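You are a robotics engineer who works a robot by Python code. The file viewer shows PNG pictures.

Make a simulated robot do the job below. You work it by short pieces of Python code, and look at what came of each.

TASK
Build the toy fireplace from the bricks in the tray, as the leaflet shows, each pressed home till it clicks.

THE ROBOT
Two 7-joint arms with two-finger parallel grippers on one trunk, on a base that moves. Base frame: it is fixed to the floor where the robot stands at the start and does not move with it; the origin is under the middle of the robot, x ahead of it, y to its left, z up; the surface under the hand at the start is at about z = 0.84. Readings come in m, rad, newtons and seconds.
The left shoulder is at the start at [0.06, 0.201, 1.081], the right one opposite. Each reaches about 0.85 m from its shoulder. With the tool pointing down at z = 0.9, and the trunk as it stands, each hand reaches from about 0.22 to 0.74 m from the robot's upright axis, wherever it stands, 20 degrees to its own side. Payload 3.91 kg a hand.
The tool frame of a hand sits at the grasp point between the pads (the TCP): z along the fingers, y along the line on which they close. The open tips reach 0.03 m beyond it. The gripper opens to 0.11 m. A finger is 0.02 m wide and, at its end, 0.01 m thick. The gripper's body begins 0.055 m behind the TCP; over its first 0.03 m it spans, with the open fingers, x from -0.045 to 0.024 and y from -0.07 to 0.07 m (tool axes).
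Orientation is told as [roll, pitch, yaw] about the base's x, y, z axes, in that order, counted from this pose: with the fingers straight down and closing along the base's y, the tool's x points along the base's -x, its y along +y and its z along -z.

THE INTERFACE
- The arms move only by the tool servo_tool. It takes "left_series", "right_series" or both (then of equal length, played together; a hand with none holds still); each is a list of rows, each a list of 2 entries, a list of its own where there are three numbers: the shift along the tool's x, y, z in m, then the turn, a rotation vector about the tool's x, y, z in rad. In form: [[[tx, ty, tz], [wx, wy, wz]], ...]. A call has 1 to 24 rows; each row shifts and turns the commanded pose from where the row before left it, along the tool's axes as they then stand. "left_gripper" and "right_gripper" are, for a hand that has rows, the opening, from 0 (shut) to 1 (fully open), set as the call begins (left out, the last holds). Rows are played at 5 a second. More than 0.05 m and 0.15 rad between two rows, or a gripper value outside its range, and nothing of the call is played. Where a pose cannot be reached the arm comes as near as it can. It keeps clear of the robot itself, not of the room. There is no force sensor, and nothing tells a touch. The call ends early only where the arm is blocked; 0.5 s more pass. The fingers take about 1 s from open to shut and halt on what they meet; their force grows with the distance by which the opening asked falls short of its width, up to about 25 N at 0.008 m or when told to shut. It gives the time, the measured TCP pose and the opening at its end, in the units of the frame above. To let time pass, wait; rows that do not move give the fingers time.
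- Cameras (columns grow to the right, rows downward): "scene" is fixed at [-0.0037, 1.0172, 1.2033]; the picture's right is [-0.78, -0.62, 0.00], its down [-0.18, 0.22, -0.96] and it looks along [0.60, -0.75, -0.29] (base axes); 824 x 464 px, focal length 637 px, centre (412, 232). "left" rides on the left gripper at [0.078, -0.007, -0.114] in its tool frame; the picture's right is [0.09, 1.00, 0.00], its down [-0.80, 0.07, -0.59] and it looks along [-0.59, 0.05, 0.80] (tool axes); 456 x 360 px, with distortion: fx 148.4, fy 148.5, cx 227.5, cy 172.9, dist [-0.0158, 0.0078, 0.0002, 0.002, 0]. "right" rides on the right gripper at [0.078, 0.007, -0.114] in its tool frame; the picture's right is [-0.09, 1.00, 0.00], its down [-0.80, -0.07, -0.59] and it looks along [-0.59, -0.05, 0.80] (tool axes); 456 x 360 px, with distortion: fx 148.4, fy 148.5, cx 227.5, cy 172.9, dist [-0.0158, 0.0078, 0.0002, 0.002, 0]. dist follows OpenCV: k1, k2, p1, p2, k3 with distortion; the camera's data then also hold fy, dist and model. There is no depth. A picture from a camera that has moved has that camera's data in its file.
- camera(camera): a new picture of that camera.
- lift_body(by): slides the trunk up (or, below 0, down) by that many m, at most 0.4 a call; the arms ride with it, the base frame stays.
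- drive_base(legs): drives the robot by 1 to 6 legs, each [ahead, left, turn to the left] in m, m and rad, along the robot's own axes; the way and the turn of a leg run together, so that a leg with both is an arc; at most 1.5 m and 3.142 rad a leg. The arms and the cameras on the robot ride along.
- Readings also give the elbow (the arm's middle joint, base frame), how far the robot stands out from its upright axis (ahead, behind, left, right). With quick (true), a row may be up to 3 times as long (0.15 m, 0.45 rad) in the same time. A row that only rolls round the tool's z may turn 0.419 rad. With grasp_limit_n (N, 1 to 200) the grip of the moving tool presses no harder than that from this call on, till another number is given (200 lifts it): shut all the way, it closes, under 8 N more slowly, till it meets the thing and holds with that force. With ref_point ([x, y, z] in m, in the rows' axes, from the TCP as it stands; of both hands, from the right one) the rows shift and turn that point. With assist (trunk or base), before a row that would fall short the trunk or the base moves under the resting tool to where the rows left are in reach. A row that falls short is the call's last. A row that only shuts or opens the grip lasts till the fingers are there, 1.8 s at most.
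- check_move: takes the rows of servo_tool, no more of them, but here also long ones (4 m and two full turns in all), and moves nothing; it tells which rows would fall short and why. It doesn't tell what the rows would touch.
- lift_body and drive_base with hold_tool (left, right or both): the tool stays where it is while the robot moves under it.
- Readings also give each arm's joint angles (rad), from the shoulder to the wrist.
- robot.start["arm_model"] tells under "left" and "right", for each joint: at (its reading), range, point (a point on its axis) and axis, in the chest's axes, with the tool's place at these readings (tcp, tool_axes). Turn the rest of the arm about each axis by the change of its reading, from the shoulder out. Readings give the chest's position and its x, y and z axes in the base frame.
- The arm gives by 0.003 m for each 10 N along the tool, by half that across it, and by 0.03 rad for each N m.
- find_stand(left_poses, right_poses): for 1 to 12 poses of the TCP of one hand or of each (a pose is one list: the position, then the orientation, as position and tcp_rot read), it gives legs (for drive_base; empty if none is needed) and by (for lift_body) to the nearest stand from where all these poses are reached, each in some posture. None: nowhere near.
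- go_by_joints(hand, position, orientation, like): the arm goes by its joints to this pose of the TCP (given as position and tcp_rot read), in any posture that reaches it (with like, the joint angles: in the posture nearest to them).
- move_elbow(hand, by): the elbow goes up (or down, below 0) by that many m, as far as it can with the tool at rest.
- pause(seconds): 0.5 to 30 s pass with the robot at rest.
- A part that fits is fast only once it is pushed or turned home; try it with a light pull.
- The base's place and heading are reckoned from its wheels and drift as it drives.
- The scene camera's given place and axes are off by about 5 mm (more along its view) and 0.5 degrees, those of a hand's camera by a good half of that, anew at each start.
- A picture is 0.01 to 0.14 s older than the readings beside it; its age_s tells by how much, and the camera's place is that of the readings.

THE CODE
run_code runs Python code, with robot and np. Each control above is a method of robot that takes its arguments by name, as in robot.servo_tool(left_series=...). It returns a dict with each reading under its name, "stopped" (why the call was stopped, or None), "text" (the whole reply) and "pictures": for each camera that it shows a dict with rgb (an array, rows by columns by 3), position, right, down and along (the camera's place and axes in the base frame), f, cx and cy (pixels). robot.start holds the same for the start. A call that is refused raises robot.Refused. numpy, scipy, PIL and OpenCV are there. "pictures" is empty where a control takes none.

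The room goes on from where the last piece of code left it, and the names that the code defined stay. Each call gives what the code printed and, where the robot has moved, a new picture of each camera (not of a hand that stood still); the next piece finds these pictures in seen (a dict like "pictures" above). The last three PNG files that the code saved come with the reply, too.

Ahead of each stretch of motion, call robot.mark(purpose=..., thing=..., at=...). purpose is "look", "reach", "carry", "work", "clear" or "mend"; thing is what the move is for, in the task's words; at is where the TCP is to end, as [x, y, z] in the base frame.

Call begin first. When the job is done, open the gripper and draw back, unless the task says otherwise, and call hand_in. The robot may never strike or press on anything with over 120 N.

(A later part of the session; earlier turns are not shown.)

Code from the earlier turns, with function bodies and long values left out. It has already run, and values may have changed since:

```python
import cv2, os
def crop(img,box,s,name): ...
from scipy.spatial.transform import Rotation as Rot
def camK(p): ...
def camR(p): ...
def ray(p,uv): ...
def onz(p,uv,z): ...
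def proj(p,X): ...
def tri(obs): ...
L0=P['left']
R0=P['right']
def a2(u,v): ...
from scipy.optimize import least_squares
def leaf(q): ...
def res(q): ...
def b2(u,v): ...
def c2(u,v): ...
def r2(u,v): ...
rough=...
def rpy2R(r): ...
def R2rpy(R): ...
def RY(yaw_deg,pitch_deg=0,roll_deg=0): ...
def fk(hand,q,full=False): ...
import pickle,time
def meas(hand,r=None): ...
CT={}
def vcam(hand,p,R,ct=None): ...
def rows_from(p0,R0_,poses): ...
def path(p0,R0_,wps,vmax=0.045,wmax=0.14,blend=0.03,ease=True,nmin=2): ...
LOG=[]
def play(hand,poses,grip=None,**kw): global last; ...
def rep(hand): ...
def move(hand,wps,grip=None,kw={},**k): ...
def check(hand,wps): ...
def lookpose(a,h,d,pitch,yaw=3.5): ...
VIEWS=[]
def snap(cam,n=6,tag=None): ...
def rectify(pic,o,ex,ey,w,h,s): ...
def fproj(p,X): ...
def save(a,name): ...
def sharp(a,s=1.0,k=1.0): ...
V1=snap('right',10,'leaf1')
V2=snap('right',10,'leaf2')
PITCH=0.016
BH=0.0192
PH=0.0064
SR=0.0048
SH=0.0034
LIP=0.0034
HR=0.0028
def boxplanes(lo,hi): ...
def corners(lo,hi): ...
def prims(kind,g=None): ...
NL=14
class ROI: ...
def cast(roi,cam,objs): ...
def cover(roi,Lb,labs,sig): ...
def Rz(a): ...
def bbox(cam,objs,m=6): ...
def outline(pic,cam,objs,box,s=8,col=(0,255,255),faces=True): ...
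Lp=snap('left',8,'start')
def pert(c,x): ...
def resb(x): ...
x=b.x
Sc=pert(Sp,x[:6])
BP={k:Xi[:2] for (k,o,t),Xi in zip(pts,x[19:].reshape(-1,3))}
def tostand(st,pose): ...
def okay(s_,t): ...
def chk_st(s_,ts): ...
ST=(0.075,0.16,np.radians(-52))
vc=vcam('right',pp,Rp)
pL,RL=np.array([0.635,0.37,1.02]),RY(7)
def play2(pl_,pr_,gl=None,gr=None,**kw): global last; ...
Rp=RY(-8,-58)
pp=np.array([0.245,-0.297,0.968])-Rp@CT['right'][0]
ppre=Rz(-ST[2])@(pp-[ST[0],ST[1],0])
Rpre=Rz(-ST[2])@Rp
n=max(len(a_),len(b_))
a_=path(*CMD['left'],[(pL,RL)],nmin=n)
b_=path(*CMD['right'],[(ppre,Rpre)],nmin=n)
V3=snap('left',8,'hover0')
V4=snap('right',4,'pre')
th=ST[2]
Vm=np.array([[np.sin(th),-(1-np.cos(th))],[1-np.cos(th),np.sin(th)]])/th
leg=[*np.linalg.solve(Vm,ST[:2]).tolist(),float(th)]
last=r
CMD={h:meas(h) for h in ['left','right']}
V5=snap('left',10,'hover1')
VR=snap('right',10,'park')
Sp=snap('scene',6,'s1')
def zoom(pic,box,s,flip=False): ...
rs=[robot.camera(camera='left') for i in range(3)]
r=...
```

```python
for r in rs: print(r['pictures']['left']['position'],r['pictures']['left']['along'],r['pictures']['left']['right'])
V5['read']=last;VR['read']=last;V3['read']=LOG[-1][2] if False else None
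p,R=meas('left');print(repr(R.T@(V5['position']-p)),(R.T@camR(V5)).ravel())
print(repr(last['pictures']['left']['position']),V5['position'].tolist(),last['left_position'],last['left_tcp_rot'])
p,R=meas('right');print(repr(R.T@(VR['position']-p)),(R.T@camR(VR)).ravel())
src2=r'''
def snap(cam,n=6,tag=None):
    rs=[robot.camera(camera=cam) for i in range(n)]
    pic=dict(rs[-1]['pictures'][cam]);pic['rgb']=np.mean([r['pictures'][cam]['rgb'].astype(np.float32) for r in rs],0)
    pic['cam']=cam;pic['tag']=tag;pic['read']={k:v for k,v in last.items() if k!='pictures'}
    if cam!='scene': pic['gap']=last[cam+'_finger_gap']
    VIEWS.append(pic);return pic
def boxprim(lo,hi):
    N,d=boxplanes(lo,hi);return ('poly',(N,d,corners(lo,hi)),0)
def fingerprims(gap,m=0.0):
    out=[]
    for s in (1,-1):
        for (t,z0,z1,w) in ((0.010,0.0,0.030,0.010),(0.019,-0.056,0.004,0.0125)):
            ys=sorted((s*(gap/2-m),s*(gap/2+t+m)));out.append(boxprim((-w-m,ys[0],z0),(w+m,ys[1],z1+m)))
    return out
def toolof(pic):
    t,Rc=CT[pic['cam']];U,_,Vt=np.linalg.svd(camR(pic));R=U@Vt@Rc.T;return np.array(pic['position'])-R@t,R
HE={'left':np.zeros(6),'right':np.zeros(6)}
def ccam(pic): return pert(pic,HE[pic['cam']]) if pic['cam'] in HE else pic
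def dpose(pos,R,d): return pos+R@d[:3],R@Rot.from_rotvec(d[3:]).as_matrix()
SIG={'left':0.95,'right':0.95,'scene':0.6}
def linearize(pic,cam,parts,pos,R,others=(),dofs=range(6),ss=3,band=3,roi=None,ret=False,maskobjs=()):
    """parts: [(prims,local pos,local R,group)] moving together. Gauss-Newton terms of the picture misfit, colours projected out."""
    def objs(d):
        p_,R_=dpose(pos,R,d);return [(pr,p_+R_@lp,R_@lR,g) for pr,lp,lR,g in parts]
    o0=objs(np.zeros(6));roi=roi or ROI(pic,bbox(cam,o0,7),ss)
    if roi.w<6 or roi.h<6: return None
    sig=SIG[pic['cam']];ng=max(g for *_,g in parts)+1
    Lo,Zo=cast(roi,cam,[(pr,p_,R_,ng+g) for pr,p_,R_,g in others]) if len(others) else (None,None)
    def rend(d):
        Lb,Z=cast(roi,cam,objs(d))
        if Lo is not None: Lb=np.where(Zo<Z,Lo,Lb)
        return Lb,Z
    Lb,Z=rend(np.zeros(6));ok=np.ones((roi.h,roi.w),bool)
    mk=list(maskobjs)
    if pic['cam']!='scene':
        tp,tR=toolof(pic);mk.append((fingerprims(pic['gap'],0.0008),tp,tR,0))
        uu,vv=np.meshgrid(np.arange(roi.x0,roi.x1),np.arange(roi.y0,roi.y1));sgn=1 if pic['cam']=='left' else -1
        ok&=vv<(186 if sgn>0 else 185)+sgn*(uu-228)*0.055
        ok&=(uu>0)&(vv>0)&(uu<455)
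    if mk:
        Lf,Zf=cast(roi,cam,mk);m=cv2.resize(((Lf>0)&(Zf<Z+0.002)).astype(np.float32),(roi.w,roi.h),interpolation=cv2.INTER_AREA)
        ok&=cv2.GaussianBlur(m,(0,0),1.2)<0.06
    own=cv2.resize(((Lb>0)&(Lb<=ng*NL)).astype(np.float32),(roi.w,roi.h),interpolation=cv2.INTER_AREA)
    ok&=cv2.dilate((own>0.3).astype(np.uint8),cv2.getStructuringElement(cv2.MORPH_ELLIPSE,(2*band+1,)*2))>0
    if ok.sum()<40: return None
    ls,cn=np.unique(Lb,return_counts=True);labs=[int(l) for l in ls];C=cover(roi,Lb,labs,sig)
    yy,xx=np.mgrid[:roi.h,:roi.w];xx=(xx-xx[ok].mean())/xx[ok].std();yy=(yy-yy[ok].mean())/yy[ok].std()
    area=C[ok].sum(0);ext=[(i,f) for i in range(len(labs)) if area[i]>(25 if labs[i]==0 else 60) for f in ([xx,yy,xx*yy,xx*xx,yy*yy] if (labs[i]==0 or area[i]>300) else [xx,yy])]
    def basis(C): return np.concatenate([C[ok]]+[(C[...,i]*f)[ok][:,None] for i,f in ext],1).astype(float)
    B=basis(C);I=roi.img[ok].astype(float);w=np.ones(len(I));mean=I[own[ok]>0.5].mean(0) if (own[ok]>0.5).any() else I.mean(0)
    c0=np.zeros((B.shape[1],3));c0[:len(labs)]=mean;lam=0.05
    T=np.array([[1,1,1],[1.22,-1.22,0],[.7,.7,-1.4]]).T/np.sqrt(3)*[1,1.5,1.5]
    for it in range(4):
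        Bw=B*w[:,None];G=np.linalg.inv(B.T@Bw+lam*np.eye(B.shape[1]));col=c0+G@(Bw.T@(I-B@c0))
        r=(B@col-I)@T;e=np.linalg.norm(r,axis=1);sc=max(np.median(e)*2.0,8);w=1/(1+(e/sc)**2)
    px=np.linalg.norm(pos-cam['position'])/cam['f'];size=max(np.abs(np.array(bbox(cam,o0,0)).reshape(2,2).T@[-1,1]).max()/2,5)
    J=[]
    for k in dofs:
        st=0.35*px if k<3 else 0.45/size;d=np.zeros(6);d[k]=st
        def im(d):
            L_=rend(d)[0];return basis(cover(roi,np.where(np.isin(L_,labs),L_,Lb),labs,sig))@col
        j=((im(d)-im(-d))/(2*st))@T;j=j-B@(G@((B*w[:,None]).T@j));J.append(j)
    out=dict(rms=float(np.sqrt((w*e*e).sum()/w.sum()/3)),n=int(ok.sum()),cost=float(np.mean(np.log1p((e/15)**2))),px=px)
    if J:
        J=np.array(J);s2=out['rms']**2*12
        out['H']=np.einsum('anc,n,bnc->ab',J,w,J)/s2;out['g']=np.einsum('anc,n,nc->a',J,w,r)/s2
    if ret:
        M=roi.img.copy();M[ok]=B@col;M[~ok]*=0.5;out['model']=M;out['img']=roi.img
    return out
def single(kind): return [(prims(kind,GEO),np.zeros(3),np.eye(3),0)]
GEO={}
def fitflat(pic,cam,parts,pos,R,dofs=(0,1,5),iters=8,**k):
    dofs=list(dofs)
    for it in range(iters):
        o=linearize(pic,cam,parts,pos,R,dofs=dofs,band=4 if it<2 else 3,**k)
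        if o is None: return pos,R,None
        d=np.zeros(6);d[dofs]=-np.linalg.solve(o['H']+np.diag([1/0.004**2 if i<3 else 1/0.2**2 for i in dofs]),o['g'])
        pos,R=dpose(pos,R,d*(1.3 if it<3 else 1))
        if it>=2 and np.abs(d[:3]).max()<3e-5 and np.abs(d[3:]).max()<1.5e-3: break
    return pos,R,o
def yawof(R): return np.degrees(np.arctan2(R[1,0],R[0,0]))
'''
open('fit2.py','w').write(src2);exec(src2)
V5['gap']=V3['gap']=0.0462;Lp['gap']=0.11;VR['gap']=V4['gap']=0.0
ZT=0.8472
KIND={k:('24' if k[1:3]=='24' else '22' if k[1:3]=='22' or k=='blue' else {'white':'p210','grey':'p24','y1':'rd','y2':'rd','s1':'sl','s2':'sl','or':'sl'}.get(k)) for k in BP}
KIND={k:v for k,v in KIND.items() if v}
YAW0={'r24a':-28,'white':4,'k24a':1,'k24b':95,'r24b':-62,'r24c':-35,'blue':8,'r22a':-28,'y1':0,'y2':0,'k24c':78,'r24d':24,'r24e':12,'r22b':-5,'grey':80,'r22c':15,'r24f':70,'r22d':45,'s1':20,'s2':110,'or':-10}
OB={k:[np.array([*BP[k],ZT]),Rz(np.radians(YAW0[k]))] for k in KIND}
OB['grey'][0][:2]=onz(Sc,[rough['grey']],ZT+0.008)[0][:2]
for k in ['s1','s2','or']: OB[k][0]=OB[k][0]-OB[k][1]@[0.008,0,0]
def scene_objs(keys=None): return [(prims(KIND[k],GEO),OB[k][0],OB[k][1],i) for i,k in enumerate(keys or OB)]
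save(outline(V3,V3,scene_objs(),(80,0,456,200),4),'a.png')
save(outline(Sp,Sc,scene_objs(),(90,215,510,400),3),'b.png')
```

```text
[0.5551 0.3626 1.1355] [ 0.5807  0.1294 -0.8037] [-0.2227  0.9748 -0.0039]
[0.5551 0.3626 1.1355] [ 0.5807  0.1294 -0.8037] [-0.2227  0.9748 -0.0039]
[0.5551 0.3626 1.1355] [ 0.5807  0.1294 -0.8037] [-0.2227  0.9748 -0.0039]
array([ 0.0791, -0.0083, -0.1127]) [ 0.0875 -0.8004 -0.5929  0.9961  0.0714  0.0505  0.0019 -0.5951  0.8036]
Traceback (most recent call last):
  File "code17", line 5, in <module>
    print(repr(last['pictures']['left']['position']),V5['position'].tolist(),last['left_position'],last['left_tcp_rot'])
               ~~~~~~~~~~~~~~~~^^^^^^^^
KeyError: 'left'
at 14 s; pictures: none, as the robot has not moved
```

```python
for nm,V,rd,h in [('V1',V1,LOG[0][2],'right'),('V2',V2,LOG[1][2],'right'),('VR',VR,last,'right'),('V5',V5,last,'left'),('Lp',Lp,LOG[1][2],'left'),('L0',L0,robot.start,'left'),('R0',R0,robot.start,'right')]:
    p,R=meas(h,rd);print(nm,R.T@(V['position']-p),(R.T@camR(V)).ravel(),p,V['position'])
print(V3['position'],V4['position'],seen['left']['position'],seen['right']['position'])
src2=r'''
def snap(cam,n=6,tag=None):
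    rs=[robot.camera(camera=cam) for i in range(n)]
    pic=dict(rs[-1]['pictures'][cam]);pic['rgb']=np.mean([r['pictures'][cam]['rgb'].astype(np.float32) for r in rs],0)
    pic['cam']=cam;pic['tag']=tag;pic['read']={k:v for k,v in last.items() if k!='pictures'}
    if cam!='scene': pic['gap']=last[cam+'_finger_gap']
    VIEWS.append(pic);return pic
def boxprim(lo,hi):
    N,d=boxplanes(lo,hi);return ('poly',(N,d,corners(lo,hi)),0)
def fingerprims(gap,m=0.0):
    out=[]
    for s in (1,-1):
        for (t,z0,z1,w) in ((0.010,0.0,0.030,0.010),(0.019,-0.056,0.004,0.0125)):
            ys=sorted((s*(gap/2-m),s*(gap/2+t+m)));out.append(boxprim((-w-m,ys[0],z0),(w+m,ys[1],z1+m)))
    return out
def toolof(pic):
    t,Rc=CT[pic['cam']];U,_,Vt=np.linalg.svd(camR(pic));R=U@Vt@Rc.T;return np.array(pic['position'])-R@t,R
HE={'left':np.zeros(6),'right':np.zeros(6)}
def ccam(pic): return pert(pic,HE[pic['cam']]) if pic['cam'] in HE else pic
def dpose(pos,R,d): return pos+R@d[:3],R@Rot.from_rotvec(d[3:]).as_matrix()
SIG={'left':0.95,'right':0.95,'scene':0.6}
def linearize(pic,cam,parts,pos,R,others=(),dofs=range(6),ss=3,band=3,roi=None,ret=False,maskobjs=()):
    """parts: [(prims,local pos,local R,group)] moving together. Gauss-Newton terms of the picture misfit, colours projected out."""
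    def objs(d):
        p_,R_=dpose(pos,R,d);return [(pr,p_+R_@lp,R_@lR,g) for pr,lp,lR,g in parts]
    o0=objs(np.zeros(6));bb=bbox(cam,o0,7);Hh,W=pic['rgb'].shape[:2]
    if not np.all(np.isfinite(bb)) or min(bb[2],W)-max(bb[0],0)<10 or min(bb[3],Hh)-max(bb[1],0)<10 or (pos-cam['position'])@cam['along']<0.03: return None
    roi=roi or ROI(pic,bb,ss)
    sig=SIG[pic['cam']];ng=max(g for *_,g in parts)+1
    Lo,Zo=cast(roi,cam,[(pr,p_,R_,ng+g) for pr,p_,R_,g in others]) if len(others) else (None,None)
    def rend(d):
        Lb,Z=cast(roi,cam,objs(d))
        if Lo is not None: Lb=np.where(Zo<Z,Lo,Lb)
        return Lb,Z
    Lb,Z=rend(np.zeros(6));ok=np.ones((roi.h,roi.w),bool)
    mk=list(maskobjs)
    if pic['cam']!='scene':
        tp,tR=toolof(pic);mk.append((fingerprims(pic['gap'],0.0008),tp,tR,0))
        uu,vv=np.meshgrid(np.arange(roi.x0,roi.x1),np.arange(roi.y0,roi.y1));sgn=1 if pic['cam']=='left' else -1
        ok&=vv<(186 if sgn>0 else 183)+sgn*(uu-228)*0.055
        ok&=(uu>1)&(vv>1)&(uu<454)
    if mk:
        Lf,Zf=cast(roi,cam,mk);m=cv2.resize(((Lf>0)&(Zf<Z+0.002)).astype(np.float32),(roi.w,roi.h),interpolation=cv2.INTER_AREA)
        ok&=cv2.GaussianBlur(m,(0,0),1.2)<0.06
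    own=cv2.resize(((Lb>0)&(Lb<=ng*NL)).astype(np.float32),(roi.w,roi.h),interpolation=cv2.INTER_AREA)
    ok&=cv2.dilate((own>0.3).astype(np.uint8),cv2.getStructuringElement(cv2.MORPH_ELLIPSE,(2*band+1,)*2))>0
    if ok.sum()<40 or (own[ok]>0.5).sum()<15: return None
    ls,cn=np.unique(Lb,return_counts=True);labs=[int(l) for l in ls];C=cover(roi,Lb,labs,sig)
    yy,xx=np.mgrid[:roi.h,:roi.w];xx=(xx-xx[ok].mean())/xx[ok].std();yy=(yy-yy[ok].mean())/yy[ok].std()
    area=C[ok].sum(0);ext=[(i,f) for i in range(len(labs)) if area[i]>(25 if labs[i]==0 else 60) for f in ([xx,yy,xx*yy,xx*xx,yy*yy] if (labs[i]==0 or area[i]>300) else [xx,yy])]
    def basis(C): return np.concatenate([C[ok]]+[(C[...,i]*f)[ok][:,None] for i,f in ext],1).astype(float)
    B=basis(C);I=roi.img[ok].astype(float);w=np.ones(len(I));mean=I[own[ok]>0.5].mean(0)
    c0=np.zeros((B.shape[1],3));c0[:len(labs)]=mean;lam=0.05
    T=np.array([[1,1,1],[1.22,-1.22,0],[.7,.7,-1.4]]).T/np.sqrt(3)*[1,1.5,1.5]
    for it in range(4):
        Bw=B*w[:,None];G=np.linalg.inv(B.T@Bw+lam*np.eye(B.shape[1]));col=c0+G@(Bw.T@(I-B@c0))
        r=(B@col-I)@T;e=np.linalg.norm(r,axis=1);sc=max(np.median(e)*2.0,8);wn=1/(1+(e/sc)**2)
        if it<3: w=wn
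    px=np.linalg.norm(pos-cam['position'])/cam['f'];size=max(np.abs(np.array(bbox(cam,o0,0)).reshape(2,2).T@[-1,1]).max()/2,5)
    J=[]
    for k in dofs:
        st=0.35*px if k<3 else 0.45/size;d=np.zeros(6);d[k]=st
        def im(d):
            L_=rend(d)[0];return basis(cover(roi,np.where(np.isin(L_,labs),L_,Lb),labs,sig))@col
        j=((im(d)-im(-d))/(2*st))@T;j=j-B@(G@((B*w[:,None]).T@j));J.append(j)
    out=dict(rms=float(np.sqrt((w*e*e).sum()/w.sum()/3)),n=int(ok.sum()),cost=float(np.mean(np.log1p((e/15)**2))),px=px)
    if J:
        J=np.array(J);s2=out['rms']**2*12
        out['H']=np.einsum('anc,n,bnc->ab',J,w,J)/s2;out['g']=np.einsum('anc,n,nc->a',J,w,r)/s2
    if ret:
        M=roi.img.copy();M[ok]=B@col;M[~ok]*=0.5;out['model']=M;out['img']=roi.img
    return out
def single(kind): return [(prims(kind,GEO),np.zeros(3),np.eye(3),0)]
def fitflat(pic,cam,parts,pos,R,dofs=(0,1,5),iters=12,**k):
    dofs=list(dofs)
    for it in range(iters):
        o=linearize(pic,cam,parts,pos,R,dofs=dofs,band=4 if it<2 else 3,**k)
        if o is None: return pos,R,None
        d=np.zeros(6);d[dofs]=-np.linalg.solve(o['H']+np.diag([1/0.004**2 if i<3 else 1/0.2**2 for i in dofs]),o['g'])
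        pos,R=dpose(pos,R,d*(1.3 if it<3 else 1))
        if it>=2 and np.abs(d[:3]).max()<3e-5 and np.abs(d[3:]).max()<1.5e-3: break
    return pos,R,o
def yawof(R): return np.degrees(np.arctan2(R[1,0],R[0,0]))
'''
GEO={}
open('fit2.py','w').write(src2);exec(src2)
V5['gap']=V3['gap']=0.0462;Lp['gap']=0.11;VR['gap']=V4['gap']=0.0
ZT=0.8472
KIND={k:('24' if k[1:3]=='24' else '22' if k[1:3]=='22' or k=='blue' else {'white':'p210','grey':'p24','y1':'rd','y2':'rd','s1':'sl','s2':'sl','or':'sl'}.get(k)) for k in BP}
KIND={k:v for k,v in KIND.items() if v}
YAW0={'r24a':-28,'white':4,'k24a':1,'k24b':95,'r24b':-62,'r24c':-35,'blue':8,'r22a':-28,'y1':0,'y2':0,'k24c':78,'r24d':24,'r24e':12,'r22b':-5,'grey':80,'r22c':15,'r24f':70,'r22d':45,'s1':20,'s2':110,'or':-10}
OB={k:[np.array([*BP[k],ZT]),Rz(np.radians(YAW0[k]))] for k in KIND}
OB['grey'][0][:2]=onz(Sc,[rough['grey']],ZT+0.008)[0][:2]
for k in ['s1','s2','or']: OB[k][0]=OB[k][0]-OB[k][1]@[0.008,0,0]
def scene_objs(keys=None): return [(prims(KIND[k],GEO),OB[k][0],OB[k][1],i) for i,k in enumerate(keys or OB)]
save(outline(V3,V3,scene_objs(),(80,0,456,200),4),'a.png')
save(outline(Sp,Sc,scene_objs(),(90,215,510,400),3),'b.png')
```

```text
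V1 [ 0.0771  0.006  -0.1119] [-0.0872 -0.8002 -0.5934  0.9962 -0.0704 -0.0514 -0.0007 -0.5955  0.8034] [ 0.7321 -0.1414  1.0802] [ 0.5971 -0.1432  1.0972]
V2 [ 0.0758  0.0048 -0.1126] [-0.089  -0.8007 -0.5925  0.9961 -0.0712 -0.0533  0.0004 -0.5949  0.8039] [ 0.687  -0.1589  0.9795] [ 0.5525 -0.1622  0.9979]
VR [ 0.0788  0.0066 -0.1128] [-0.0882 -0.8007 -0.5926  0.9961 -0.0712 -0.0519 -0.0007 -0.595   0.8038] [ 0.3871 -0.3148  0.9772] [ 0.2516 -0.2911  0.9701]
V5 [ 0.0791 -0.0083 -0.1127] [ 0.0875 -0.8004 -0.5929  0.9961  0.0714  0.0505  0.0019 -0.5951  0.8036] [0.6324 0.3814 1.0228] [0.5551 0.3626 1.1355]
Lp [ 0.0767 -0.0062 -0.1139] [ 0.0863 -0.7993 -0.5946  0.9963  0.0696  0.0511  0.0006 -0.5968  0.8023] [0.4389 0.3856 1.1157] [0.3625 0.3794 1.2298]
L0 [ 0.0767 -0.006  -0.1138] [ 0.0863 -0.7987 -0.5955  0.9963  0.0705  0.0499  0.0022 -0.5976  0.8017] [0.4388 0.3857 1.1156] [0.3624 0.3795 1.2296]
R0 [ 0.0786  0.0068 -0.1135] [-0.0874 -0.8003 -0.5932  0.9961 -0.0699 -0.0524  0.0005 -0.5955  0.8033] [ 0.4443 -0.0389  1.1082] [ 0.3659 -0.0321  1.2219]
[0.5581 0.3548 1.1367] [ 0.4627 -0.1477  0.969 ] [0.5551 0.3626 1.1355] [ 0.2516 -0.2911  0.9701]
at 14 s; pictures: a.png, b.png
```

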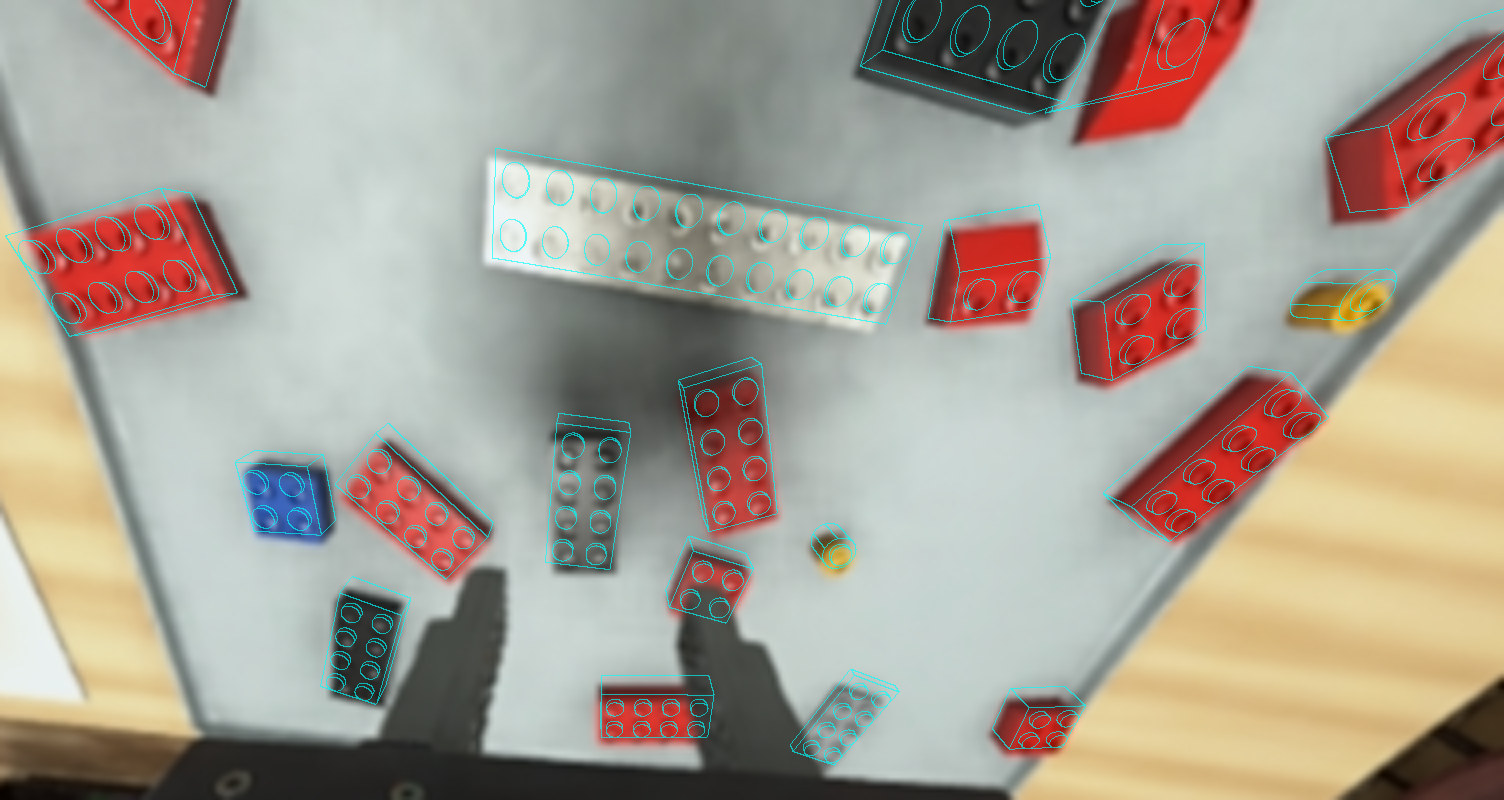

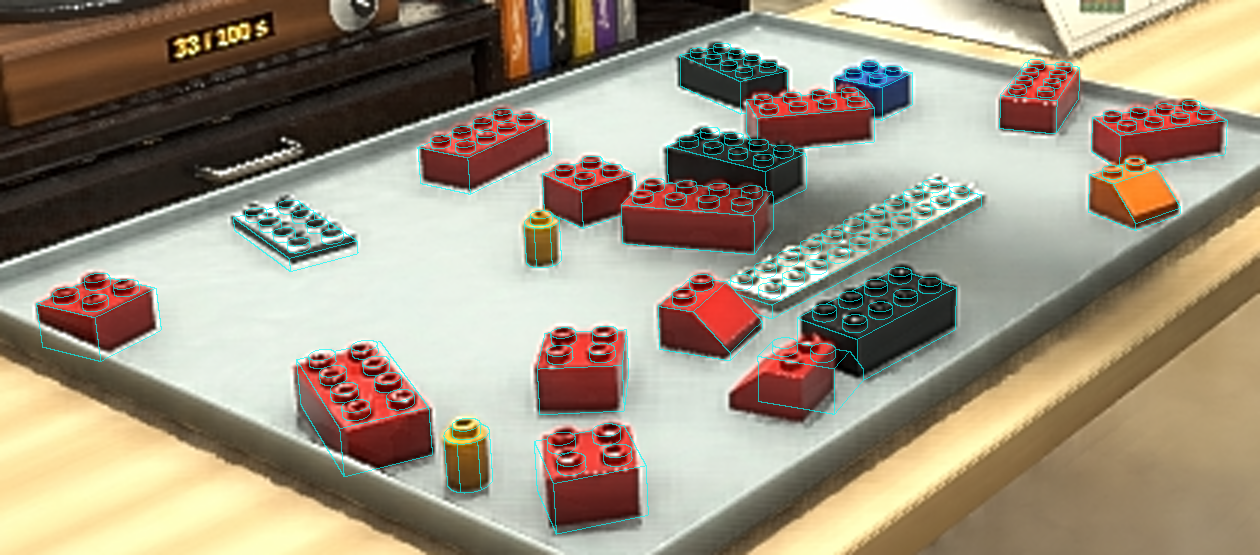

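```python
src3=r'''
def rv2R(v):
    return cv2.Rodrigues(np.asarray(v,float))[0]
def R2rv(R): return cv2.Rodrigues(R)[0].ravel()
def pert(c,x):
    d=dict(c);Rc=camR(c);M=Rc@rv2R(x[3:6]);d.update(position=np.array(c['position'])+Rc@x[:3],right=M[:,0],down=M[:,1],along=M[:,2]);return d
def ortho(c):
    U,_,Vt=np.linalg.svd(camR(c));M=U@Vt;c.update(right=M[:,0],down=M[:,1],along=M[:,2]);return c
def setscale(Pp):
    global PITCH,BH,PH,SR,SH,LIP,HR
    k=Pp/PITCH;PITCH=Pp;BH*=k;PH*=k;SR*=k;SH*=k;LIP*=k;HR*=k;GEO['RR']=0.485*Pp
def odo(c,o):
    d=dict(c);R=Rz(o[2]);c0=np.array([0.07,0.16,0])
    d.update(position=R@(np.array(c['position'])-c0)+c0+[o[0],o[1],0],right=R@c['right'],down=R@c['down'],along=R@c['along']);return d
def fullcam(V):
    c=pert(V,HE[V['cam']]+V.get('dv',0))
    return odo(c,ODO) if V.get('old') else c
def mkmeas(V,cam,key,pos,R,o):
    Hm=o['H']+np.diag([1/0.05**2]*3+[1/0.5**2]*3);d0=-np.linalg.solve(Hm,o['g'])
    Cv=np.linalg.inv(Hm)+np.diag([(0.12*o['px'])**2]*3+[0.004**2]*3)
    v=R.T@(pos-cam['position']);Cv[:3,:3]+=np.outer(v,v)*0.006**2
    A=np.linalg.cholesky(np.linalg.inv(Cv)).T;Rc=camR(cam)
    return dict(V=V,key=key,t=Rc.T@(pos-cam['position']),R=Rc.T@R,A=A,d0=d0,P=PITCH,rms=o['rms'])
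def mres(m,cp,Rc,pos,R,Pp):
    t=Rc.T@(pos-cp)*(m['P']/Pp);Rr=Rc.T@R
    return m['A']@(np.r_[m['R'].T@(t-m['t']),R2rv(m['R'].T@Rr)]-m['d0'])
def measure(V,keys,relax=True,near=True):
    cam=fullcam(V);out=[]
    for k in keys:
        pos,R=OB[k];oth=[(prims(KIND[j],GEO),OB[j][0],OB[j][1],i) for i,j in enumerate([j for j in OB if j!=k and np.linalg.norm(OB[j][0]-pos)<(0.13 if V['cam']=='scene' else 0.075)])]
        dofs=(0,1) if KIND[k]=='rd' else (0,1,5)
        if relax: pos,R,o=fitflat(V,cam,single(KIND[k]),pos,R,dofs=dofs,others=oth)
        o=linearize(V,cam,single(KIND[k]),pos,R,others=oth)
        if o is None: continue
        if KIND[k]=='rd': o['H'][5,:]=0;o['H'][:,5]=0;o['g'][5]=0
        m=mkmeas(V,cam,k,pos,R,o);m['pos']=pos;m['yaw']=yawof(R);out.append(m)
    return out
def bundle(MS,fixP=None,sv=(0.0007,0.001),verbose=True):
    global ODO,ZT,ZB
    keys=sorted({m['key'] for m in MS});Vs=[];[Vs.append(m['V']) for m in MS if not any(m['V'] is v for v in Vs)]
    vi=[[m['V'] is v for v in Vs].index(True) for m in MS];ki=[keys.index(m['key']) for m in MS];nk=len(keys)
    x0=np.r_[PITCH,ZT,ZB,ODO,HE['left'],HE['right'],HE['scene'],np.ravel([[*OB[k][0][:2],np.radians(yawof(OB[k][1]))] for k in keys]),np.ravel([v.get('dv',np.zeros(6)) for v in Vs])]
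    def f(x):
        he={'left':x[6:12],'right':x[12:18],'scene':x[18:24]};ob=x[24:24+3*nk].reshape(-1,3);dv=x[24+3*nk:].reshape(-1,6);cs=[]
        for v,d in zip(Vs,dv):
            c=pert(v,he[v['cam']]+d);c=odo(c,x[3:6]) if v.get('old') else c;cs.append((c['position'],camR(c)))
        ps=[(np.array([o[0],o[1],x[2] if k=='base' else x[1]]),Rz(o[2])) for k,o in zip(keys,ob)]
        r=[mres(m,*cs[a],*ps[b],x[0]) for m,a,b in zip(MS,vi,ki)]
        r=[q*np.sqrt(np.log1p(q@q/12)/(q@q/12+1e-12)) for q in r]
        return np.r_[np.ravel(r),x[3:6]/[.006,.006,.012],x[6:18]/np.tile([.002,.002,.003,.005,.005,.005],2),x[18:24]/[.005,.005,.01,.009,.009,.009],(dv/([sv[0]]*3+[sv[1]]*3)).ravel(),
            (x[0]-(fixP or 0.016))/(1e-6 if fixP else 0.001),(x[1]-x[2]-0.004)/0.004]
    b=least_squares(f,x0,x_scale=1e-3,max_nfev=25);x=b.x;sd=np.sqrt(np.diag(np.linalg.pinv(b.jac.T@b.jac)))
    setscale(x[0]);ZT,ZB=x[1:3];ODO=x[3:6];HE.update(left=x[6:12],right=x[12:18],scene=x[18:24])
    for k,o in zip(keys,x[24:24+3*nk].reshape(-1,3)): OB[k]=[np.array([o[0],o[1],ZB if k=='base' else ZT]),Rz(o[2])]
    for v,d in zip(Vs,x[24+3*nk:].reshape(-1,6)): v['dv']=d
    chi=(b.fun[:6*len(MS)].reshape(-1,6)**2).sum(1)
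    if verbose:
        print('P,ZT,ZB,odo',(x[:6]*1e3).round(2),'sd',(sd[:6]*1e3).round(2))
        for i,n in enumerate(['left','right','scene']): print(n,(HE[n]*1e3).round(2),'sd',(sd[6+6*i:12+6*i]*1e3).round(2))
        for j,v in enumerate(Vs): print(v['tag'],(v['dv']*1e3).round(2),'chi',np.median([c for c,a in zip(chi,vi) if a==j]).round(1),[(m['key'],int(c)) for m,c,a in zip(MS,chi,vi) if a==j and c>20])
    return b
'''
open('fit3.py','w').write(src3);exec(src3)
CT['left']=(np.array([0.078,-0.007,-0.114]),CT['left'][1]);CT['right']=(np.array([0.078,0.007,-0.114]),CT['right'][1])
for h,Vx in (('left',[(V5,last),(Lp,LOG[1][2]),(L0,robot.start)]),('right',[(V1,LOG[0][2]),(V2,LOG[1][2]),(VR,last),(R0,robot.start)])):
    U,_,Vt=np.linalg.svd(sum(meas(h,rd)[1].T@camR(V) for V,rd in Vx));CT[h]=(CT[h][0],U@Vt)
HE['scene']=x[:6].copy();ODO=np.zeros(3);ZB=0.840;setscale(0.0156)
KIND['base']='base';OB['base']=[np.array([0.525,-0.199,ZB]),Rz(np.radians(-2))]
OB['s2']=[np.array([0.464,0.526,ZT]),Rz(np.radians(-70))]
R0v=dict(R0);R0v.update(cam='right',tag='R0',gap=0.11,rgb=R0['rgb'].astype(np.float32))
for V in [Sp,Lp,V3,R0v,V4]: V['old']=True;ortho(V)
for V in [V5,VR]: ortho(V)
t0=time.time();MS=[]
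for V,keys in [(Sp,[k for k in OB if k not in('r22c','r24f','base')]),(V3,[k for k in OB if k!='base'])]:
    ms=measure(V,keys);MS+=ms
    print(V['tag'],time.time()-t0,[(m['key'],(m['pos'][:2]*1e3).round(1).tolist(),round(m['yaw'],1),round(m['rms'],1)) for m in ms])
b=bundle(MS)
save(outline(V3,fullcam(V3),scene_objs(),(80,0,456,200),4),'a.png')
save(outline(Sp,fullcam(Sp),scene_objs(),(90,190,610,400),3),'b.png')
```

```text
s1 14.534817934036255 [('r24a', [512.3, 189.4], np.float64(-25.1), 14.3), ('white', [545.2, 390.0], np.float64(3.2), 17.9), ('k24a', [473.6, 460.2], np.float64(-0.1), 9.1), ('k24b', [649.5, 368.8], np.float64(101.8), 9.7), ('r24b', [615.5, 428.5], np.float64(-59.9), 9.3), ('r24c', [670.8, 291.1], np.float64(-32.4), 12.5), ('blue', [677.3, 231.0], np.float64(3.4), 14.0), ('r22a', [468.6, 620.9], np.float64(-37.1), 12.1), ('y1', [511.8, 640.7], np.float64(0.0), 12.3), ('y2', [647.9, 494.0], np.float64(0.0), 12.1), ('k24c', [755.0, 264.9], np.float64(85.3), 12.1), ('r24d', [595.2, 181.3], np.float64(22.0), 17.3), ('r24e', [765.5, 432.7], np.float64(12.4), 12.9), ('r22b', [678.9, 439.5], np.float64(-5.7), 13.0), ('grey', [752.9, 554.1], np.float64(82.5), 25.2), ('r22d', [532.3, 569.7], np.float64(41.8), 12.3), ('s1', [530.5, 502.1], np.float64(17.7), 11.5), ('s2', [464.0, 527.6], np.float64(-70.4), 19.7), ('or', [473.5, 270.1], np.float64(-10.3), 14.6)]
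hover0 24.82422947883606 [('r24a', [514.4, 192.6], np.float64(-25.1), 5.0), ('white', [548.5, 391.1], np.float64(3.6), 12.6), ('k24a', [476.0, 462.1], np.float64(0.3), 3.7), ('k24b', [652.2, 370.4], np.float64(101.6), 6.0), ('r24b', [618.0, 429.9], np.float64(-60.3), 7.0), ('r24c', [673.3, 293.8], np.float64(-32.4), 5.8), ('blue', [679.9, 233.4], np.float64(3.8), 5.7), ('r22a', [470.9, 623.1], np.float64(-37.0), 4.8), ('y1', [515.1, 642.2], np.float64(0.0), 8.3), ('y2', [651.3, 495.7], np.float64(0.0), 5.2), ('k24c', [759.1, 267.3], np.float64(85.7), 3.7), ('r24d', [597.9, 183.8], np.float64(21.8), 7.3), ('r24e', [768.5, 433.9], np.float64(12.6), 6.1), ('r22b', [676.9, 438.8], np.float64(-4.2), 8.7), ('grey', [763.6, 551.3], np.float64(83.3), 3.3), ('r22c', [729.1, 664.9], np.float64(16.4), 8.0), ('r24f', [575.0, 644.5], np.float64(73.9), 6.2), ('r22d', [535.9, 570.8], np.float64(41.6), 6.0), ('s1', [532.9, 504.6], np.float64(15.5), 6.2), ('s2', [467.8, 527.7], np.float64(-81.0), 10.6)]
P,ZT,ZB,odo [ 15.69 847.18 843.18   0.02   0.02   0.02] sd [ 0.17  3.89  5.58  6.    6.   12.  ]
left [ 0.04  0.73 -1.3  -1.52 -0.74  0.02] sd [1.98 1.91 2.7  1.93 2.58 3.07]
right [-0.  0. -0.  0. -0. -0.] sd [2. 2. 3. 5. 5. 5.]
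scene [ 1.46  5.53  4.67 -4.7   4.82 -6.99] sd [3.41 3.01 9.17 1.19 3.64 1.62]
s1 [ 0.03  0.11  0.02 -0.06  0.06 -0.09] chi 1.1 []
hover0 [ 0.    0.09 -0.07 -0.06 -0.03  0.  ] chi 2.5 [('r22b', 30), ('grey', 39), ('s2', 30)]
at 14 s; pictures: a.png, b.png
```

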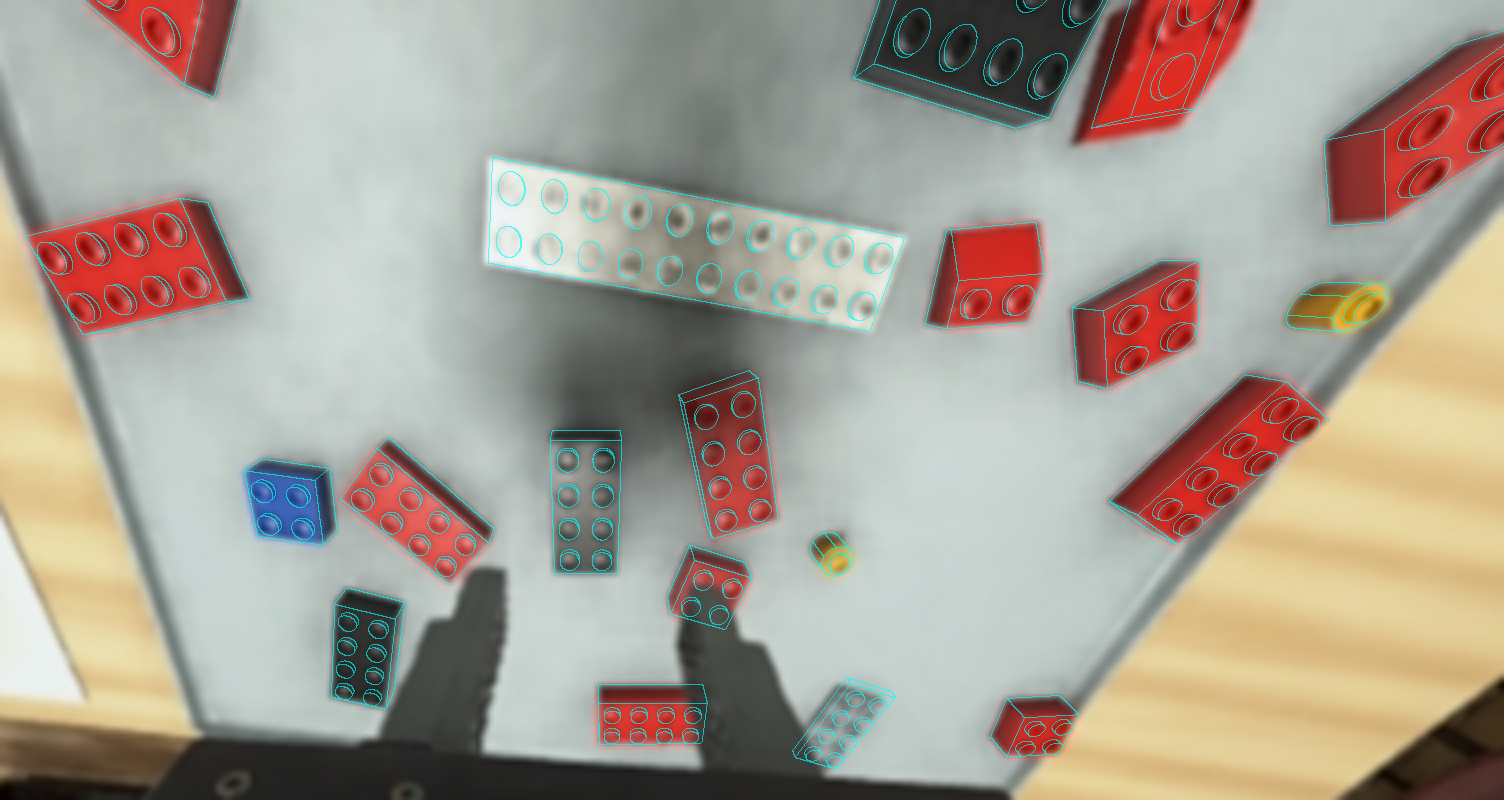

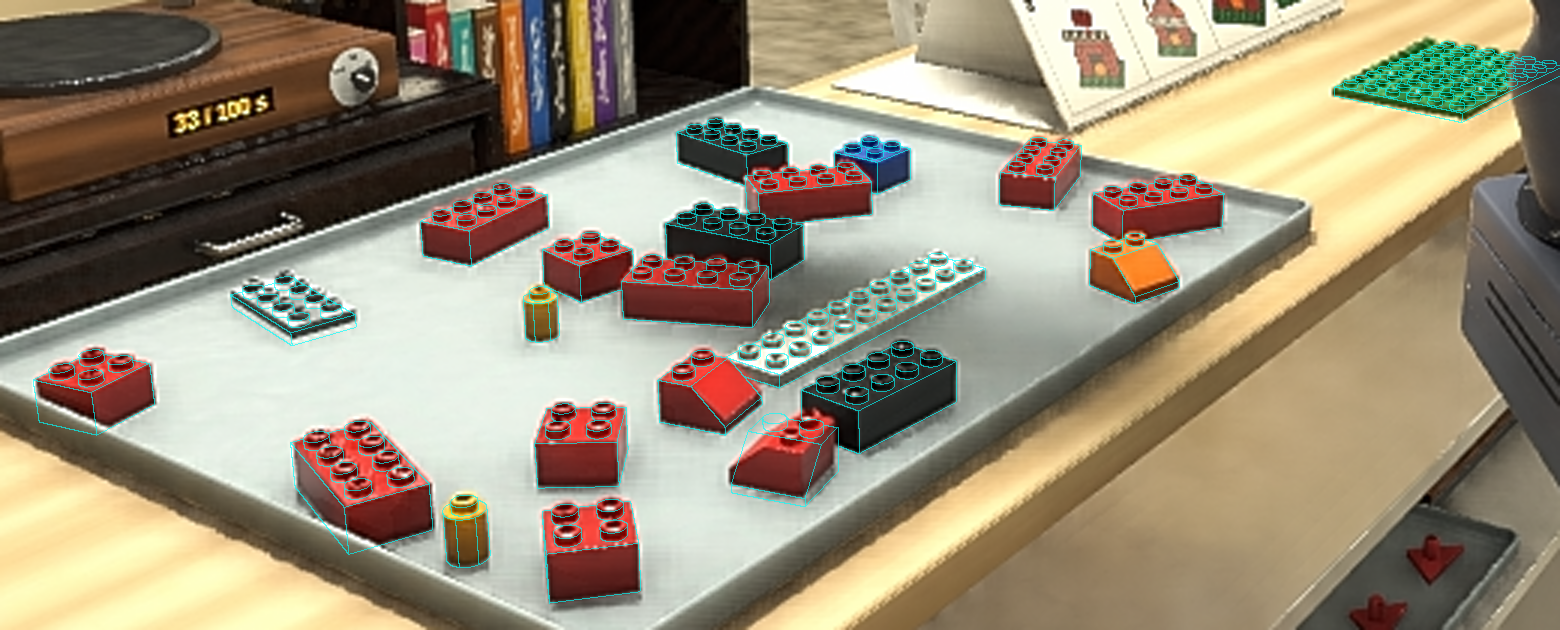

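```python
OB['s2']=[np.array([0.470,0.523,ZT]),Rz(np.radians(-165))]
OB['grey']=[np.array([0.760,0.550,ZT]),Rz(np.radians(83))]
S0=[v_ for v_ in VIEWS if v_['tag']=='s0'][0];S0['old']=True;ortho(S0)
OB['base']=[np.array([0.525,-0.199,ZB]),Rz(np.radians(1.5))]
MS=[m for m in MS if m['key'] not in('s2','grey') and not(m['key']=='r22b' and m['V'] is V3)]
def pm(ms): print([(m['key'],(m['pos'][:2]*1e3).round(1).tolist(),float(round(m['yaw'],1)),round(m['rms'],1)) for m in ms])
for V,keys in [(Sp,['s2']),(V3,['s2','grey']),(S0,['base']),(R0v,['base','r24a','or','white','k24b','r24b','k24a','r24c']),(Lp,['base','r24a','or','k24a','s2','s1','r22a','r24b','k24b','r24c','y1']),(V5,['white','k24b','r24b','r24c','blue','r24d','s1','r22d','r24f','k24c','k24a','s2','r22a','y1','y2']),(VR,['base'])]:
    ms=measure(V,keys);MS+=ms;print(V['tag']);pm(ms)
b=bundle(MS)
tp,tR=toolof(V5)
save(outline(V5,fullcam(V5),scene_objs()+[(fingerprims(0.0462),tp,tR,30)],(80,0,456,200),4),'a.png')
save(outline(VR,fullcam(VR),scene_objs(['base']),(240,30,420,110),8)[::-1,::-1],'b.png')
```

```text
s1
[('s2', [472.5, 525.4], -161.6, 12.3)]
hover0
[('s2', [472.2, 525.9], -160.8, 4.9), ('grey', [765.3, 552.4], 83.3, 3.2)]
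s0
[('base', [527.5, -193.2], 3.3, 18.3)]
R0
[('base', [523.4, -201.6], 3.5, 6.3), ('r24a', [508.1, 187.6], -25.8, 8.1), ('or', [470.3, 270.0], -13.1, 5.7), ('white', [543.4, 387.4], 3.6, 6.2), ('k24b', [647.8, 365.3], 102.4, 5.8), ('r24b', [613.5, 425.4], -59.9, 7.9), ('k24a', [470.2, 459.1], 1.5, 6.6), ('r24c', [668.6, 288.6], -32.8, 6.2)]
start
[('base', [531.1, -193.4], 3.7, 5.9), ('r24a', [514.9, 194.4], -25.6, 5.9), ('or', [476.7, 274.5], -10.6, 4.9), ('k24a', [476.8, 463.8], -0.3, 5.8), ('s2', [474.0, 526.9], -160.1, 6.5), ('s1', [534.9, 506.1], 16.2, 5.7), ('r22a', [472.5, 625.0], -37.2, 6.4), ('r24b', [620.3, 432.4], -60.9, 6.1), ('k24b', [655.8, 372.4], 100.8, 4.7), ('r24c', [675.6, 294.5], -33.8, 5.5), ('y1', [517.4, 645.6], 1.2, 6.6)]
hover1
[('white', [547.0, 398.1], 4.3, 12.3), ('k24b', [651.4, 378.9], 102.5, 5.4), ('r24b', [616.2, 437.2], -59.0, 7.3), ('r24c', [673.3, 302.0], -31.8, 6.0), ('blue', [680.6, 241.5], 4.1, 6.6), ('r24d', [598.9, 190.9], 22.3, 7.0), ('s1', [530.3, 511.8], 16.1, 6.2), ('r22d', [532.6, 577.6], 42.6, 6.2), ('r24f', [570.7, 652.1], 75.0, 7.0), ('k24c', [760.0, 276.2], 86.2, 4.0), ('k24a', [478.2, 463.6], 0.7, 5.5), ('s2', [469.6, 528.1], -162.2, 15.3), ('r22a', [466.9, 629.3], -36.9, 5.1), ('y1', [510.8, 649.1], 1.2, 8.4), ('y2', [648.8, 504.2], 0.1, 4.8)]
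park
[('base', [520.6, -201.1], 4.1, 10.5)]
P,ZT,ZB,odo [ 15.79 845.36 840.62  -0.35   0.56  11.54] sd [0.05 1.42 1.36 0.94 1.07 1.34]
left [-1.76 -1.13 -3.35 -0.51 -4.73  4.22] sd [1.54 1.41 1.33 1.36 1.61 1.94]
right [ 1.35 -0.72  0.41 -4.9  -2.21  3.19] sd [1.69 1.43 1.41 2.2  2.19 2.06]
scene [-0.41  6.11  0.25 -4.9   9.82 -5.61] sd [2.44 1.57 3.2  0.98 2.32 1.31]
s1 [-0.05  0.17 -0.02 -0.33  0.15  0.14] chi 1.8 []
hover0 [ 0.22  0.3   1.07 -0.92 -0.08  0.13] chi 1.9 []
s0 [ 0.04 -0.05  0.02  0.27 -0.03 -0.21] chi 2.1 []
R0 [-0.29  0.07 -0.15 -0.09 -0.31 -0.1 ] chi 3.5 []
start [-0.07 -0.36 -0.78  0.64 -0.05 -0.39] chi 3.0 []
hover1 [-0.37 -0.08 -0.47  0.26 -0.05  0.42] chi 2.5 [('k24a', 42)]
park [ 0.45 -0.16  0.17 -0.11  0.22  0.23] chi 6.5 []
at 14 s; pictures: a.png, b.png
```

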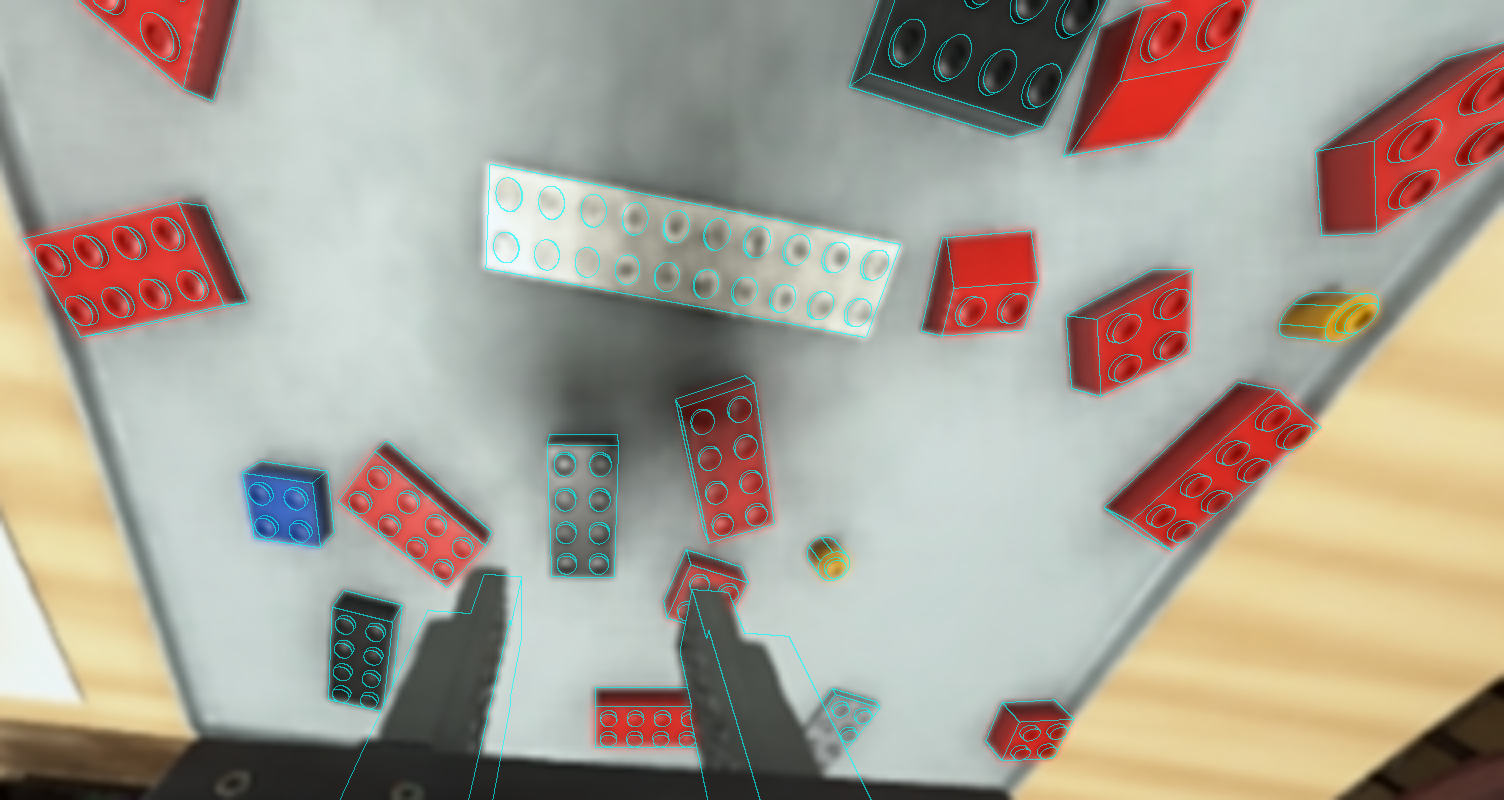

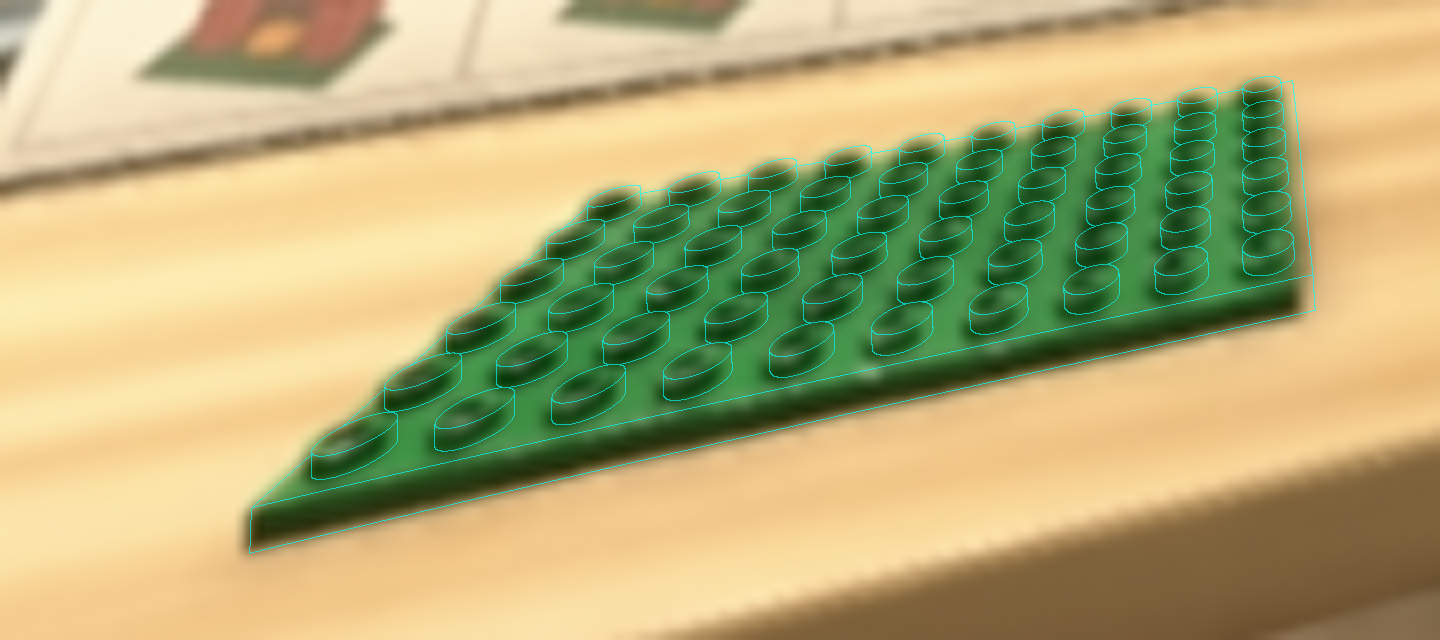

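```python
def topview(V,z,x0=0.88,y0=0.74,w=0.66,h=0.5,s=2000):
    c=fullcam(V);a=rectify(c,np.array([x0,y0,z]),np.array([0,-1,0]),np.array([-1,0,0]),w,h,s);a=np.ascontiguousarray(np.clip(a,0,255).astype(np.uint8))
    for xx in np.arange(0.4,0.9,0.05): cv2.line(a,(0,int((x0-xx)*s)),(25,int((x0-xx)*s)),(0,0,255),1);cv2.putText(a,'%.2f'%xx,(26,int((x0-xx)*s)),0,0.4,(0,0,255))
    for yy in np.arange(0.1,0.74,0.05): cv2.line(a,(int((y0-yy)*s),0),(int((y0-yy)*s),25),(0,0,255),1);cv2.putText(a,'%.2f'%yy,(int((y0-yy)*s),36),0,0.4,(0,0,255))
    return a
DIM={'24':(2,4),'22':(2,2),'sl':(2,2),'p24':(2,4),'p210':(2,10),'base':(6,10),'rd':(1,1)}
def foot(k):
    nx,ny=DIM[KIND[k]];p,R=OB[k];return (np.array([[-nx,-ny,0],[nx,-ny,0],[nx,ny,0],[-nx,ny,0]])*PITCH/2@R.T+p)[:,:2]
def pdist(A,B):
    def seg(P_,Q):
        d=1e9
        for i in range(len(Q)):
            a,b=Q[i],Q[(i+1)%len(Q)];t=np.clip((P_-a)@(b-a)/((b-a)@(b-a)),0,1);d=min(d,np.linalg.norm(P_-a-t[:,None]*(b-a),axis=1).min())
        return d
    if cv2.intersectConvexConvex(np.float32(A*1000),np.float32(B*1000))[0]>0: return -0.001
    return min(seg(A,B),seg(B,A))
def fingerfoot(c,psi,gap):
    R=RY(psi);return [(np.array([[-.0105,s*gap/2,0],[.0105,s*gap/2,0],[.0105,s*(gap/2+.011),0],[-.0105,s*(gap/2+.011),0]])@R.T)[:,:2]+c[:2] for s in (1,-1)]
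def clearance(k,psi,gap,c=None,gone=()):
    c=OB[k][0] if c is None else c;F=fingerfoot(c,psi,gap)
    d=sorted((min(pdist(f,foot(j)) for f in F),j) for j in OB if j!=k and j!='base' and j not in gone and OB[j][0][1]>0)
    return [(j,round(float(x_)*1e3,1)) for x_,j in d[:2]]
a=topview(V5,ZT+0.012)
for k in OB:
    if k!='base': cv2.polylines(a,[np.int32(np.c_[(0.74-foot(k)[:,1]),(0.88-foot(k)[:,0])]*2000)],True,(0,255,255),1);cv2.putText(a,k,(int((0.74-OB[k][0][1])*2000),int((0.88-OB[k][0][0])*2000)),0,0.5,(0,80,0),2)
save(a,'a.png');save(topview(Lp,ZT+0.012),'b.png')
for k in OB:
    if k=='base':continue
    y=yawof(OB[k][1]);nx,ny=DIM[KIND[k]]
    print(k,OB[k][0].round(4),round(y,1),'across',clearance(k,y+90,nx*.016+.012),'ends',clearance(k,y,ny*.016+.012))
save(zoom(V5,(165,130,300,200),11),'c.png')
```

```text
r24a [0.5108 0.1947 0.8454] -25.1 across [('r24d', 29.2), ('or', 39.0)] ends [('r24d', 36.0), ('or', 40.3)]
white [0.5444 0.3955 0.8454] 3.9 across [('r24b', 15.0), ('k24b', 37.6)] ends [('s1', 1.6), ('k24a', 40.8)]
k24a [0.4709 0.4666 0.8454] 0.4 across [('s1', 18.8), ('white', 19.4)] ends [('s2', -1.0), ('s1', 28.0)]
k24b [0.6497 0.3753 0.8454] 102.1 across [('r24c', 14.9), ('r24b', 19.0)] ends [('r24b', 30.6), ('r22b', 33.7)]
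r24b [0.6147 0.4352 0.8454] -59.8 across [('k24b', 15.5), ('r22b', 29.3)] ends [('r22b', 1.7), ('white', 8.5)]
r24c [0.6713 0.2975 0.8454] -32.3 across [('blue', 17.6), ('k24c', 22.6)] ends [('blue', 5.9), ('k24b', 22.4)]
blue [0.6783 0.2366 0.8454] 3.8 across [('k24c', 16.9), ('r24c', 20.7)] ends [('r24c', -1.0), ('k24c', 38.0)]
r22a [0.4651 0.6289 0.8454] -36.9 across [('y1', 21.0), ('r22d', 32.4)] ends [('y1', 8.2), ('r24f', 42.1)]
y1 [0.5093 0.6489 0.8454] 1.1 across [('r24f', 0.8), ('r22a', 3.2)] ends [('r22a', 12.0), ('r24f', 17.9)]
y2 [0.6477 0.5017 0.8454] 0.3 across [('r24b', 26.4), ('r22b', 27.4)] ends [('r24b', 12.3), ('r22b', 14.5)]
k24c [0.7579 0.2711 0.8454] 85.9 across [('r24c', 49.5), ('blue', 51.0)] ends [('blue', 18.6), ('r24c', 23.4)]
r24d [0.5954 0.186  0.8454] 22.1 across [('r24a', 34.5), ('blue', 42.9)] ends [('r24a', 30.8), ('r24c', 69.9)]
r24e [0.7674 0.4402 0.8454] 12.7 across [('r22b', 37.7), ('k24b', 65.4)] ends [('grey', 51.5), ('r22b', 53.9)]
r22b [0.6795 0.4467 0.8454] -5.4 across [('r24b', -1.0), ('y2', 33.5)] ends [('k24b', 16.4), ('r24b', 20.6)]
grey [0.7611 0.5586 0.8454] 83.7 across [('r24e', 50.8), ('r22c', 69.7)] ends [('y2', 70.9), ('r24e', 72.9)]
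r22c [0.7255 0.6733 0.8454] 16.7 across [('grey', 82.6), ('r24f', 87.8)] ends [('grey', 61.2), ('r24f', 109.8)]
r24f [0.5698 0.6515 0.8454] 74.4 across [('r22d', 30.1), ('y1', 37.3)] ends [('y1', 2.7), ('r22a', 39.6)]
r22d [0.5306 0.5769 0.8454] 42.1 across [('s1', 24.0), ('s2', 25.8)] ends [('s1', 17.1), ('y1', 32.7)]
s1 [0.5281 0.5099 0.8454] 16.1 across [('k24a', 10.2), ('s2', 11.3)] ends [('white', 1.8), ('r22d', 10.1)]
s2 [0.4669 0.5297 0.8454] -160.7 across [('s1', 12.3), ('k24a', 15.4)] ends [('k24a', -1.0), ('s1', 25.2)]
or [0.4713 0.2757 0.8454] -10.8 across [('r24a', 30.3), ('white', 45.7)] ends [('r24a', 35.9), ('white', 47.1)]
at 14 s; pictures: a.png, b.png, c.png
```

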